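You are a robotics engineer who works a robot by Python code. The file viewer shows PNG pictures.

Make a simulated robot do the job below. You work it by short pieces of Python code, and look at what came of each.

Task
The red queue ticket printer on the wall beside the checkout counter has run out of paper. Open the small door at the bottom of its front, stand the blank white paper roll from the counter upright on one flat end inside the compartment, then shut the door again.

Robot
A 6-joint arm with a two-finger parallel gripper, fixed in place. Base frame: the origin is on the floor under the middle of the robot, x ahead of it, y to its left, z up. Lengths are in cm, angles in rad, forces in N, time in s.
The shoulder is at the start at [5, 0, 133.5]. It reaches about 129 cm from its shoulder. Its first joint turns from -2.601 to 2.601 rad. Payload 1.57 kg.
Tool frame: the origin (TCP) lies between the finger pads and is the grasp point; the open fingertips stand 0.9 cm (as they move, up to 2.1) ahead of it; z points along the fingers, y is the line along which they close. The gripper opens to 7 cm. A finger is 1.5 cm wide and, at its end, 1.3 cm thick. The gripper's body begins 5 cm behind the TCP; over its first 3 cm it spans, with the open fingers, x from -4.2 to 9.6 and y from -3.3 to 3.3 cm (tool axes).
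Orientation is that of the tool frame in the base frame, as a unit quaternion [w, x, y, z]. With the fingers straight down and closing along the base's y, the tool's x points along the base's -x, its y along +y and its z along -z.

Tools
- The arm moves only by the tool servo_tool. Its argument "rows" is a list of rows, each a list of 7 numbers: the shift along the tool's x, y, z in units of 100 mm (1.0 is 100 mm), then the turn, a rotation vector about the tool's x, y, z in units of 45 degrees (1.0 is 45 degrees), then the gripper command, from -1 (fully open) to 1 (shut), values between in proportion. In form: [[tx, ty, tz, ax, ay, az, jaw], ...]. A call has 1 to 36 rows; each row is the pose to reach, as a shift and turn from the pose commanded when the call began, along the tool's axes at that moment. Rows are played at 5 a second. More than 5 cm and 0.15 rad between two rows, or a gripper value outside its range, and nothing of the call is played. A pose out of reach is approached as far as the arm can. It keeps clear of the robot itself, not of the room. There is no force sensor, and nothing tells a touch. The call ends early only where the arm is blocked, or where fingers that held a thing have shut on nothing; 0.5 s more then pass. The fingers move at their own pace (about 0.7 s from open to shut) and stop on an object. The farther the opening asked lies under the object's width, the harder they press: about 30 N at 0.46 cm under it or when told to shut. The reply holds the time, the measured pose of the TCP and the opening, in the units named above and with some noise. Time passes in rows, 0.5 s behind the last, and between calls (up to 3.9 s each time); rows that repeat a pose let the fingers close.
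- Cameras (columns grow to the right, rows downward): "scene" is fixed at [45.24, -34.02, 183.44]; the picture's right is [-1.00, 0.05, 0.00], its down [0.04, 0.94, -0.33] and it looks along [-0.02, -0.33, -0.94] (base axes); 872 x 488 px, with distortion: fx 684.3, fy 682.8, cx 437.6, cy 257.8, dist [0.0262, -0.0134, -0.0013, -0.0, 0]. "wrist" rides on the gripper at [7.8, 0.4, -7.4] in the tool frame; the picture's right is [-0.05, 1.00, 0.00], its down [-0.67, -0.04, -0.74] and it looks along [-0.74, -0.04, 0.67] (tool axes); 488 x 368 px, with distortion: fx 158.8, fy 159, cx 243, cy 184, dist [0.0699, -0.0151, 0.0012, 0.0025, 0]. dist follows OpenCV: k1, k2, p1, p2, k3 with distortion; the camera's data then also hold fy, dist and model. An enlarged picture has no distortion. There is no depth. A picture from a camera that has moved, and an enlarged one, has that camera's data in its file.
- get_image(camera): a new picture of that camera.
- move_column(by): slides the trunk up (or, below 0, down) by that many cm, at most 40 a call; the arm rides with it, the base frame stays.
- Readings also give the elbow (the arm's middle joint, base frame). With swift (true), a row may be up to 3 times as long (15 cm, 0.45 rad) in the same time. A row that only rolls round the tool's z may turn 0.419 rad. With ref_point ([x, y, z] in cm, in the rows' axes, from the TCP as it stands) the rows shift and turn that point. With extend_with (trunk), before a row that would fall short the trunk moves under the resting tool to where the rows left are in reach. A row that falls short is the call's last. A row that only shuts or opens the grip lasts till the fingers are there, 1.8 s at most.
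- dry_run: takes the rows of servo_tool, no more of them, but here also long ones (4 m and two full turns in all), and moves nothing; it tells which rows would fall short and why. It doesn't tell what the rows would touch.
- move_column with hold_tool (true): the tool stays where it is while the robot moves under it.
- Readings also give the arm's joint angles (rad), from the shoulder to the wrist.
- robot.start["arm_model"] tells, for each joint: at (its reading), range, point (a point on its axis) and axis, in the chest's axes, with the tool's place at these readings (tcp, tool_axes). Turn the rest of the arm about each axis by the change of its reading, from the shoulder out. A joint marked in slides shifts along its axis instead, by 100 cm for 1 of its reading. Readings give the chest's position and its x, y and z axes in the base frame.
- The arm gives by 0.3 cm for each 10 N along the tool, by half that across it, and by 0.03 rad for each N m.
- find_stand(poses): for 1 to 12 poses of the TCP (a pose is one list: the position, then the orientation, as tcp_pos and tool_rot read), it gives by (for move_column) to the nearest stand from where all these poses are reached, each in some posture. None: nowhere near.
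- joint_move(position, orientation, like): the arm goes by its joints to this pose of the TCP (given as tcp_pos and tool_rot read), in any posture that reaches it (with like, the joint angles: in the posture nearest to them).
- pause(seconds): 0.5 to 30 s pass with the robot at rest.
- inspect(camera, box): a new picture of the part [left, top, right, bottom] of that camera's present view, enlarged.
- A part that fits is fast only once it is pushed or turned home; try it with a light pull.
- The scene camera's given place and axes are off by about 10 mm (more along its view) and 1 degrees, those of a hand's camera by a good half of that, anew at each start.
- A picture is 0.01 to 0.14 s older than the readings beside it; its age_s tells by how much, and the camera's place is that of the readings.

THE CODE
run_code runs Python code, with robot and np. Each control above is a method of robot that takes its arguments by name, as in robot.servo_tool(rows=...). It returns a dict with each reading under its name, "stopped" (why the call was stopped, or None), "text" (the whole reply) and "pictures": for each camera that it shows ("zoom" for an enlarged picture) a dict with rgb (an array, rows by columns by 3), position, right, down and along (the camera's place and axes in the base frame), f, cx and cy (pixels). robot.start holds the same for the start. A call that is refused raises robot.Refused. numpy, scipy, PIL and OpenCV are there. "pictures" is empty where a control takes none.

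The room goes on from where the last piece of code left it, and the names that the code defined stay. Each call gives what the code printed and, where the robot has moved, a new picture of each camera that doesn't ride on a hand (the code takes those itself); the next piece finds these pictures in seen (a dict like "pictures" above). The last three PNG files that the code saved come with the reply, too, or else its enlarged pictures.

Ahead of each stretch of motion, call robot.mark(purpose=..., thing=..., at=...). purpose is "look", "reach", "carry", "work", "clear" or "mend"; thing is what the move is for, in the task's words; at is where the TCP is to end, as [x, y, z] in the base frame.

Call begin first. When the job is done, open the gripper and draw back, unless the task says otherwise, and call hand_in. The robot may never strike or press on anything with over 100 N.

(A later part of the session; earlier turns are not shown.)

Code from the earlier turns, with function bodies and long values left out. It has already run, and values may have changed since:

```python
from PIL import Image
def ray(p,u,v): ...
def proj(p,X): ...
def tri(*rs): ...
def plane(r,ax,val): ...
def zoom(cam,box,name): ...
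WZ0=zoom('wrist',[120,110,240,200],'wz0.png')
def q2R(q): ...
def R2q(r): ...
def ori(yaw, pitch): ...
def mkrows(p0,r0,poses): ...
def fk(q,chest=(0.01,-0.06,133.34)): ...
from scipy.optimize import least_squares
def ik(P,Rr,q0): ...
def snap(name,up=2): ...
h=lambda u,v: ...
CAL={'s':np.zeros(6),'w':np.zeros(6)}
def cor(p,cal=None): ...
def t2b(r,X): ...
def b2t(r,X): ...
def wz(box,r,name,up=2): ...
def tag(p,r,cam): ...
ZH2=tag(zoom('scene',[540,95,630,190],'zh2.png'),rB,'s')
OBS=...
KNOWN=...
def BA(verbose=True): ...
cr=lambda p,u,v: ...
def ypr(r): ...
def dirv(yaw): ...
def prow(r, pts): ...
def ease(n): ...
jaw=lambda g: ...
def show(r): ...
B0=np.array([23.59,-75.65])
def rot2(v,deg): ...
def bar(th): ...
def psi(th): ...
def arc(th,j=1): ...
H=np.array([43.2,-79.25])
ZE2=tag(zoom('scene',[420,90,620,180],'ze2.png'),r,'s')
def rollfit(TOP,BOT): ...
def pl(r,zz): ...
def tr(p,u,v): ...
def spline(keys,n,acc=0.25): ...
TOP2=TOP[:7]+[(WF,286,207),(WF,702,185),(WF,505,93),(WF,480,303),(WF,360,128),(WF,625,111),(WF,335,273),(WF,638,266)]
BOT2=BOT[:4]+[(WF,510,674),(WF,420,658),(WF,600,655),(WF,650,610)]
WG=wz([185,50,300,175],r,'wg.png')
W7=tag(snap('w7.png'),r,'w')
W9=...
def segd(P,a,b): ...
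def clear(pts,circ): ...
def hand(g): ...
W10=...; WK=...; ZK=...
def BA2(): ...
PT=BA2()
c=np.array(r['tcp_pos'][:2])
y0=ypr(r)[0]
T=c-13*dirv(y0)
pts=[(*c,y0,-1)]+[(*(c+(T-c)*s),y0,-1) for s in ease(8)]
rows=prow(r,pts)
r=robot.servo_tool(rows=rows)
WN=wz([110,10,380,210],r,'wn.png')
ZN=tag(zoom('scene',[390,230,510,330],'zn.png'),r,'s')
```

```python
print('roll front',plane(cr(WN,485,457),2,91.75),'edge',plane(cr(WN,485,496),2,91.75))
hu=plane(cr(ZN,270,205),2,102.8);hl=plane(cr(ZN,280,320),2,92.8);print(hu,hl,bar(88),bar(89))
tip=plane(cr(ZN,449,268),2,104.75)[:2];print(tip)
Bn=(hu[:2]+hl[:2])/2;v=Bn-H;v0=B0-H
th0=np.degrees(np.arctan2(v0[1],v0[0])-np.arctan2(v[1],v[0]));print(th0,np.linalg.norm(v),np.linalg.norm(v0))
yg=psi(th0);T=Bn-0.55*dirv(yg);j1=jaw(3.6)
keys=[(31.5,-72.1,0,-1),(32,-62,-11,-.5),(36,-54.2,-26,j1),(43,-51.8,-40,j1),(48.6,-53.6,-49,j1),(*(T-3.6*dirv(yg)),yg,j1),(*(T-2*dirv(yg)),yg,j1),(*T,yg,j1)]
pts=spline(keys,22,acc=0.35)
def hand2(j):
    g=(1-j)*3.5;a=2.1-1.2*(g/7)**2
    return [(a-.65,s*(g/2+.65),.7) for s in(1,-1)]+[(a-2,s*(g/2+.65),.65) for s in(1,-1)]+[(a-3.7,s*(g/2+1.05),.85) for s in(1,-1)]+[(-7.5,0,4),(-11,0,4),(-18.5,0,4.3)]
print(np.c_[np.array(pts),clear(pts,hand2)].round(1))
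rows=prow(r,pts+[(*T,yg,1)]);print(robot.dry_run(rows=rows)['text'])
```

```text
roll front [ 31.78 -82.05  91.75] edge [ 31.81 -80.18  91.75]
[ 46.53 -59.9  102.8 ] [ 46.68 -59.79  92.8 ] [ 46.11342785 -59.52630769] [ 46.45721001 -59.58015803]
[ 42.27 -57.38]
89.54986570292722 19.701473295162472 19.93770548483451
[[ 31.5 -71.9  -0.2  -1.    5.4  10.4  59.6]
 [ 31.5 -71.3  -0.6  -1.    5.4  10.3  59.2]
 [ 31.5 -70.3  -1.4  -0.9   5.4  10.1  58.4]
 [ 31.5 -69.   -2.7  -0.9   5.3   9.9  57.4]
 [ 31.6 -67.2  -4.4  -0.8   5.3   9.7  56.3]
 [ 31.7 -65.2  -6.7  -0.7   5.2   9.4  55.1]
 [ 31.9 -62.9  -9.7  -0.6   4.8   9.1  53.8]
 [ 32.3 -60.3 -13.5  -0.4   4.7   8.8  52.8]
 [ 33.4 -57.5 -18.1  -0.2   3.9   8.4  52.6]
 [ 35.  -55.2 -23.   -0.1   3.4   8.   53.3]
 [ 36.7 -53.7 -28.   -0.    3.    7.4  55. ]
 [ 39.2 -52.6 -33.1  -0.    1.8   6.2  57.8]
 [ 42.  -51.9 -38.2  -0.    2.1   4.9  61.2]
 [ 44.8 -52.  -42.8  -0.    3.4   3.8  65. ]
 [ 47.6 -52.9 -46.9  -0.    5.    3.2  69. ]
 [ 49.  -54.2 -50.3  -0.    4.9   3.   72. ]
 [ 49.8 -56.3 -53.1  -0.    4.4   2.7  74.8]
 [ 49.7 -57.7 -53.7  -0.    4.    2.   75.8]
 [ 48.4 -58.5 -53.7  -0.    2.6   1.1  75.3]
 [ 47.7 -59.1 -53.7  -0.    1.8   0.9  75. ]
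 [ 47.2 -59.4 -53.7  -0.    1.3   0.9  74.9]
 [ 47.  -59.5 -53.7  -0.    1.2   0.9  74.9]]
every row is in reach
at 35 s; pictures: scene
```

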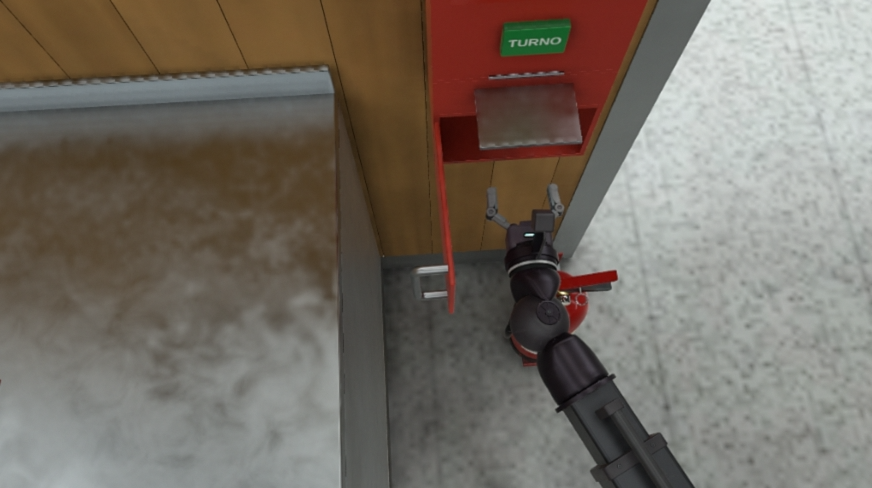

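```python
H=np.array([43.15,-79.43]);B0=np.array([23.62,-75.68]);v=Bn-H;v0=B0-H
th0=np.degrees(np.arctan2(v0[1],v0[0])-np.arctan2(v[1],v[0]));yg=psi(th0);T=Bn-0.55*dirv(yg);print(th0,bar(th0))
keys=[(31.5,-72.1,0,-1),(31.9,-62,-11,-.5),(35.6,-53.4,-26,j1),(43,-50.6,-40,j1),(48.6,-53.2,-49,j1),(*(T-3.6*dirv(yg)),yg,j1),(*(T-2*dirv(yg)),yg,j1),(*T,yg,j1)]
pts=spline(keys,23,acc=0.35);print(clear(pts,hand2)[:,0].round(1))
rows=prow(r,pts+[(*T,yg,1)]);d=robot.dry_run(rows=rows)['text'];print(d)
assert d.startswith('every')
robot.mark(purpose='reach',thing='handle of the small door',at=[*map(float,T),96.3])
r=robot.servo_tool(rows=rows);show(r);rO=r;print(T)
W11=tag(snap('w11.png'),r,'w')
if r['stopped'] is None and 0.9<r['finger_gap']<1.35:
    pts=[arc(th0+(-0.3-th0)*s) for s in ease(21)]
    rows=prow(r,pts);print(robot.dry_run(rows=rows)['text'])
    robot.mark(purpose='work',thing='small door of the ticket printer',at=[*map(float,pts[-1][:2]),96.3])
    r=robot.servo_tool(rows=rows);show(r);rP=r;print(pts[-1])
    W12=tag(snap('w12.png'),r,'w');ZP=tag(zoom('scene',[540,95,630,190],'zp.png'),r,'s')
```

```text
89.135437555118 [ 46.60488709 -59.84564004]
[5.3 5.3 5.3 5.3 5.3 5.2 4.9 4.9 4.4 4.1 4.1 3.2 2.9 3.6 4.6 5.5 4.9 4.4
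 3.8 2.5 1.8 1.3 1.2]
every row is in reach
None t 40.8 tcp [47.12, -59.54, 96.33] ypr [-53.6    5.51  -0.36] gap 1.12 j [0.705, 0.0, 0.134, 0.134, -1.471, -1.798, -1.541] chest [0.0, 0.04, 98.13]
[ 47.04701426 -59.5177029 ]
every row is in reach
None t 45.2 tcp [23.41, -75.3, 96.32] ypr [ 0.25  5.5  -0.35] gap 1.12 j [1.257, 0.0, 0.058, 0.058, -1.265, -0.323, -1.855] chest [-0.01, 0.02, 98.12]
(np.float64(23.5989049749227), np.float64(-75.23231249183875), np.float64(0.1799999999999983), 1)
at 45 s; pictures: scene, w11.png, w12.png, zp.png
```

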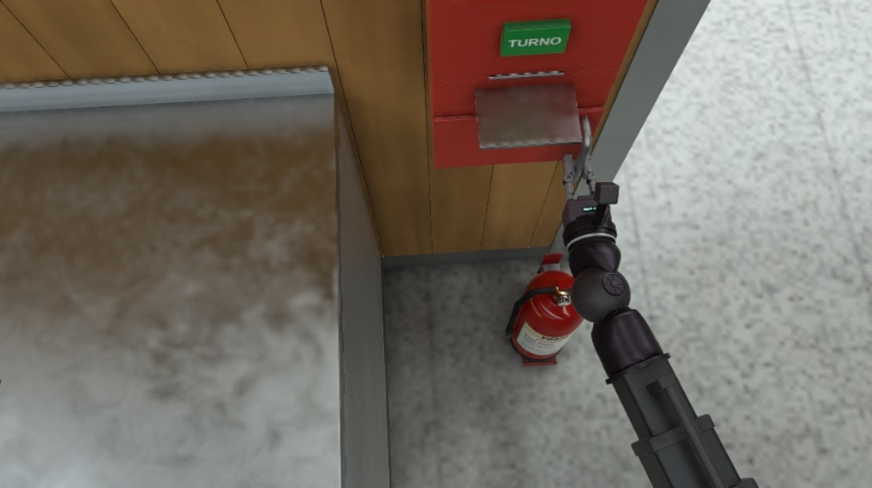

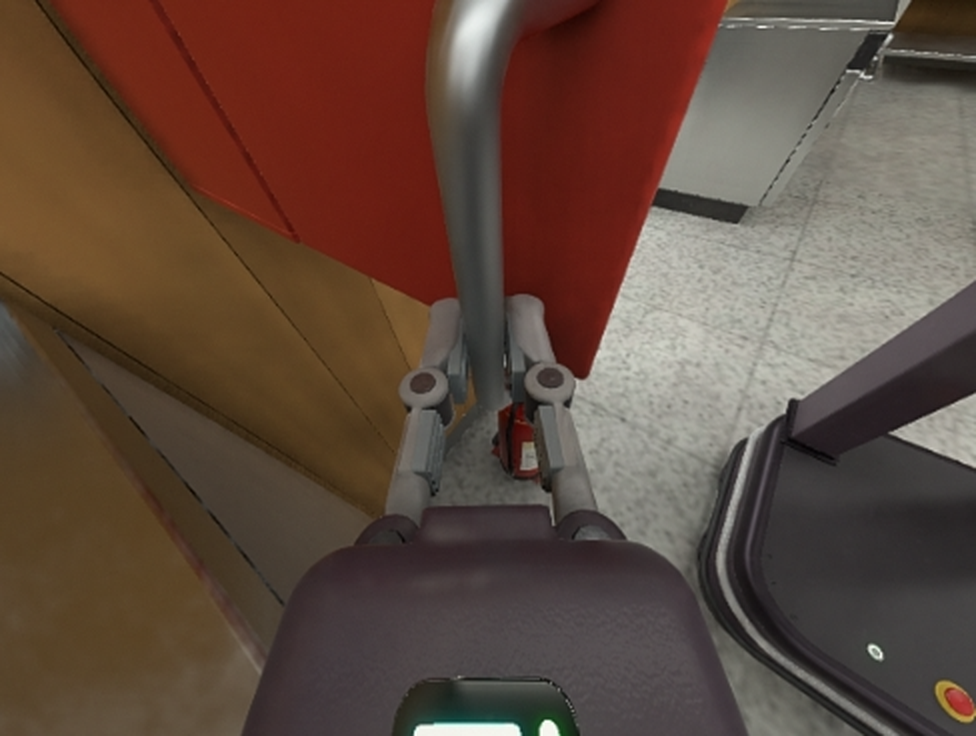

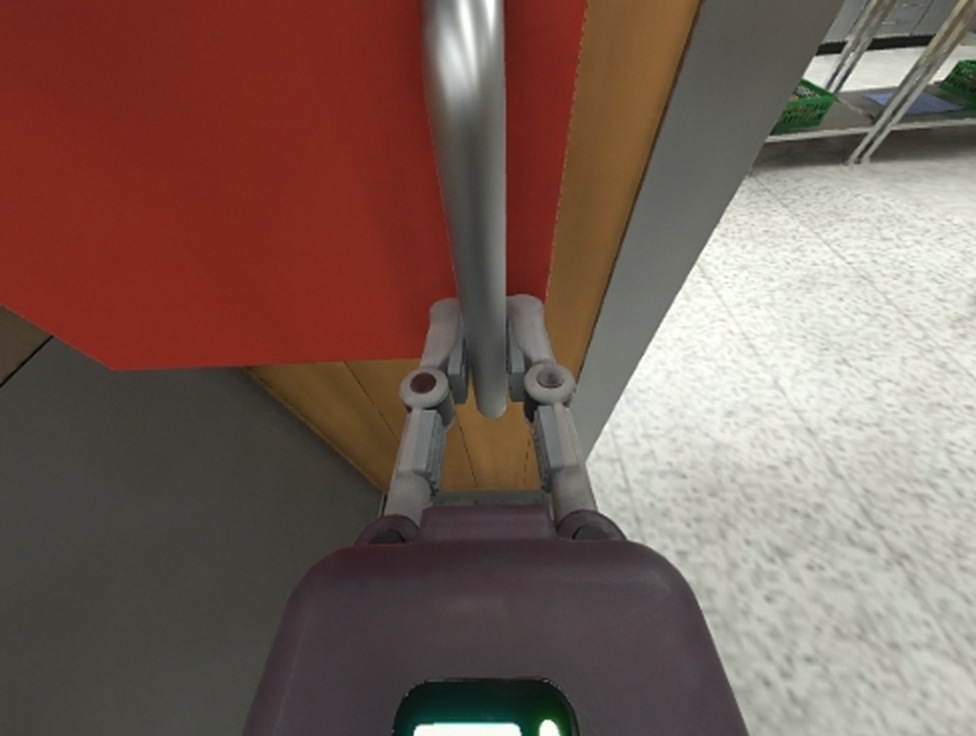

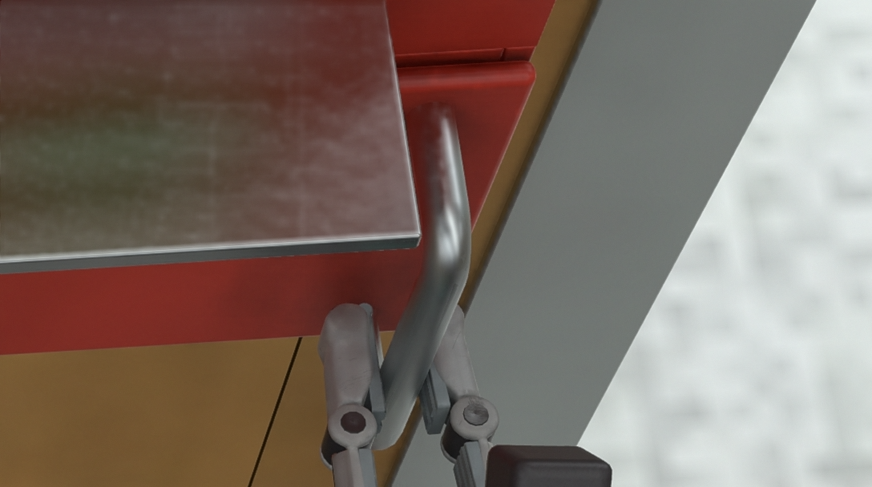

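```python
c=np.array(r['tcp_pos'][:2]);y0=ypr(r)[0];j1=jaw(3.6)
pts=[(*c,y0,j1)]+spline([(*c,y0,j1),(c[0],-71,y0,-.6),(26,-62,-8,-1)],9,acc=.4)
rows=prow(r,pts);d=robot.dry_run(rows=rows)['text'];print(d);assert d.startswith('every')
robot.mark(purpose='clear',thing='small door of the ticket printer',at=[26,-62,96.3])
r=robot.servo_tool(rows=rows);show(r)
W13=snap('w13.png');ZQ=zoom('scene',[540,95,630,190],'zq0.png')
Image.fromarray(np.hstack([ZH2['rgb'][:,280:680],ZQ['rgb'][:,280:680]])).save('zq.png')
```

```text
every row is in reach
None t 48.1 tcp [26.06, -61.95, 96.45] ypr [-7.91  5.55 -0.42] gap 6.76 j [1.073, 0.0, 0.009, 0.009, -1.407, -0.641, -1.695] chest [-0.01, 0.03, 98.13]
at 48 s; pictures: scene, w13.png, zq0.png, zq.png
```

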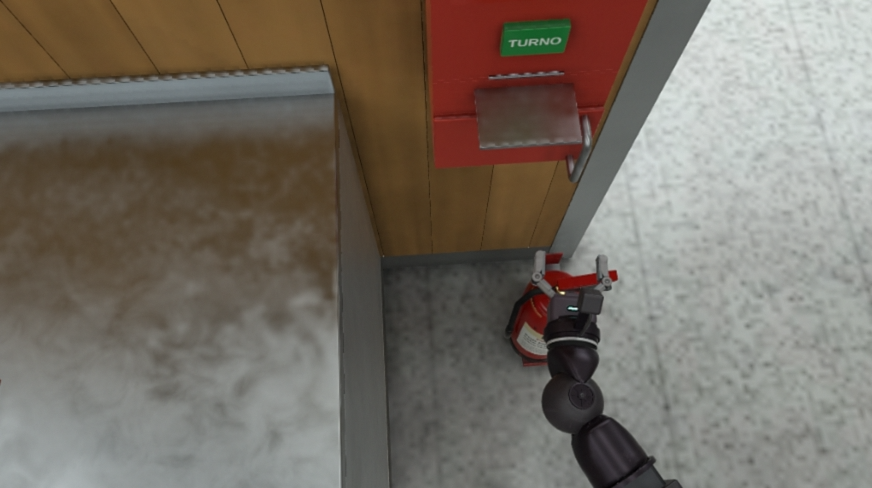

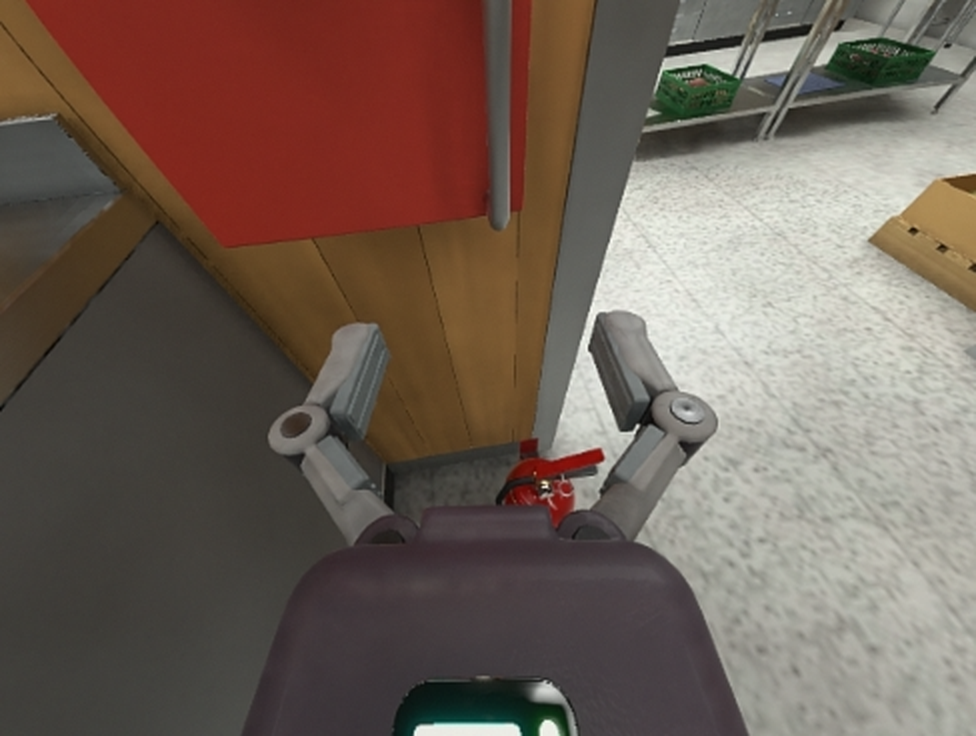

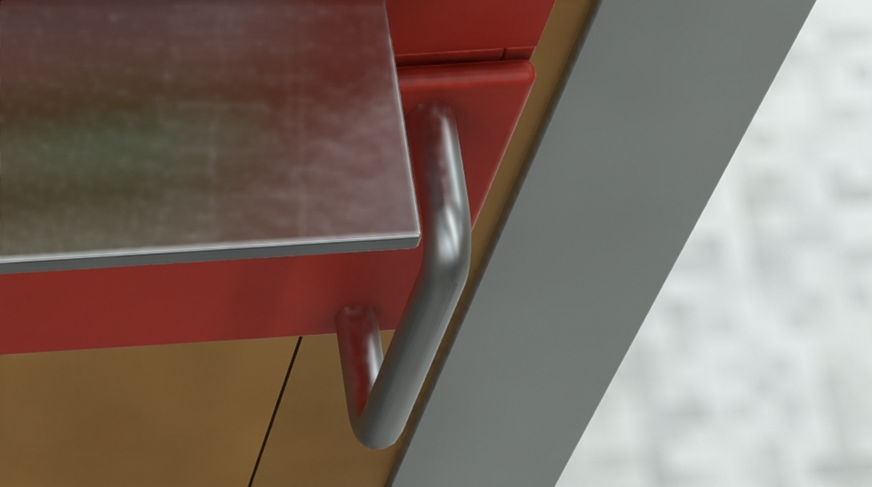

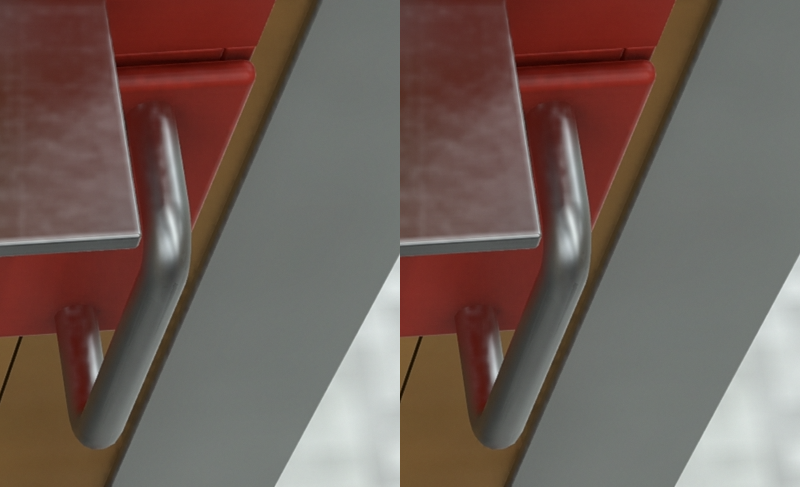

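Request:
hand_in()

```text
Handed in.
```

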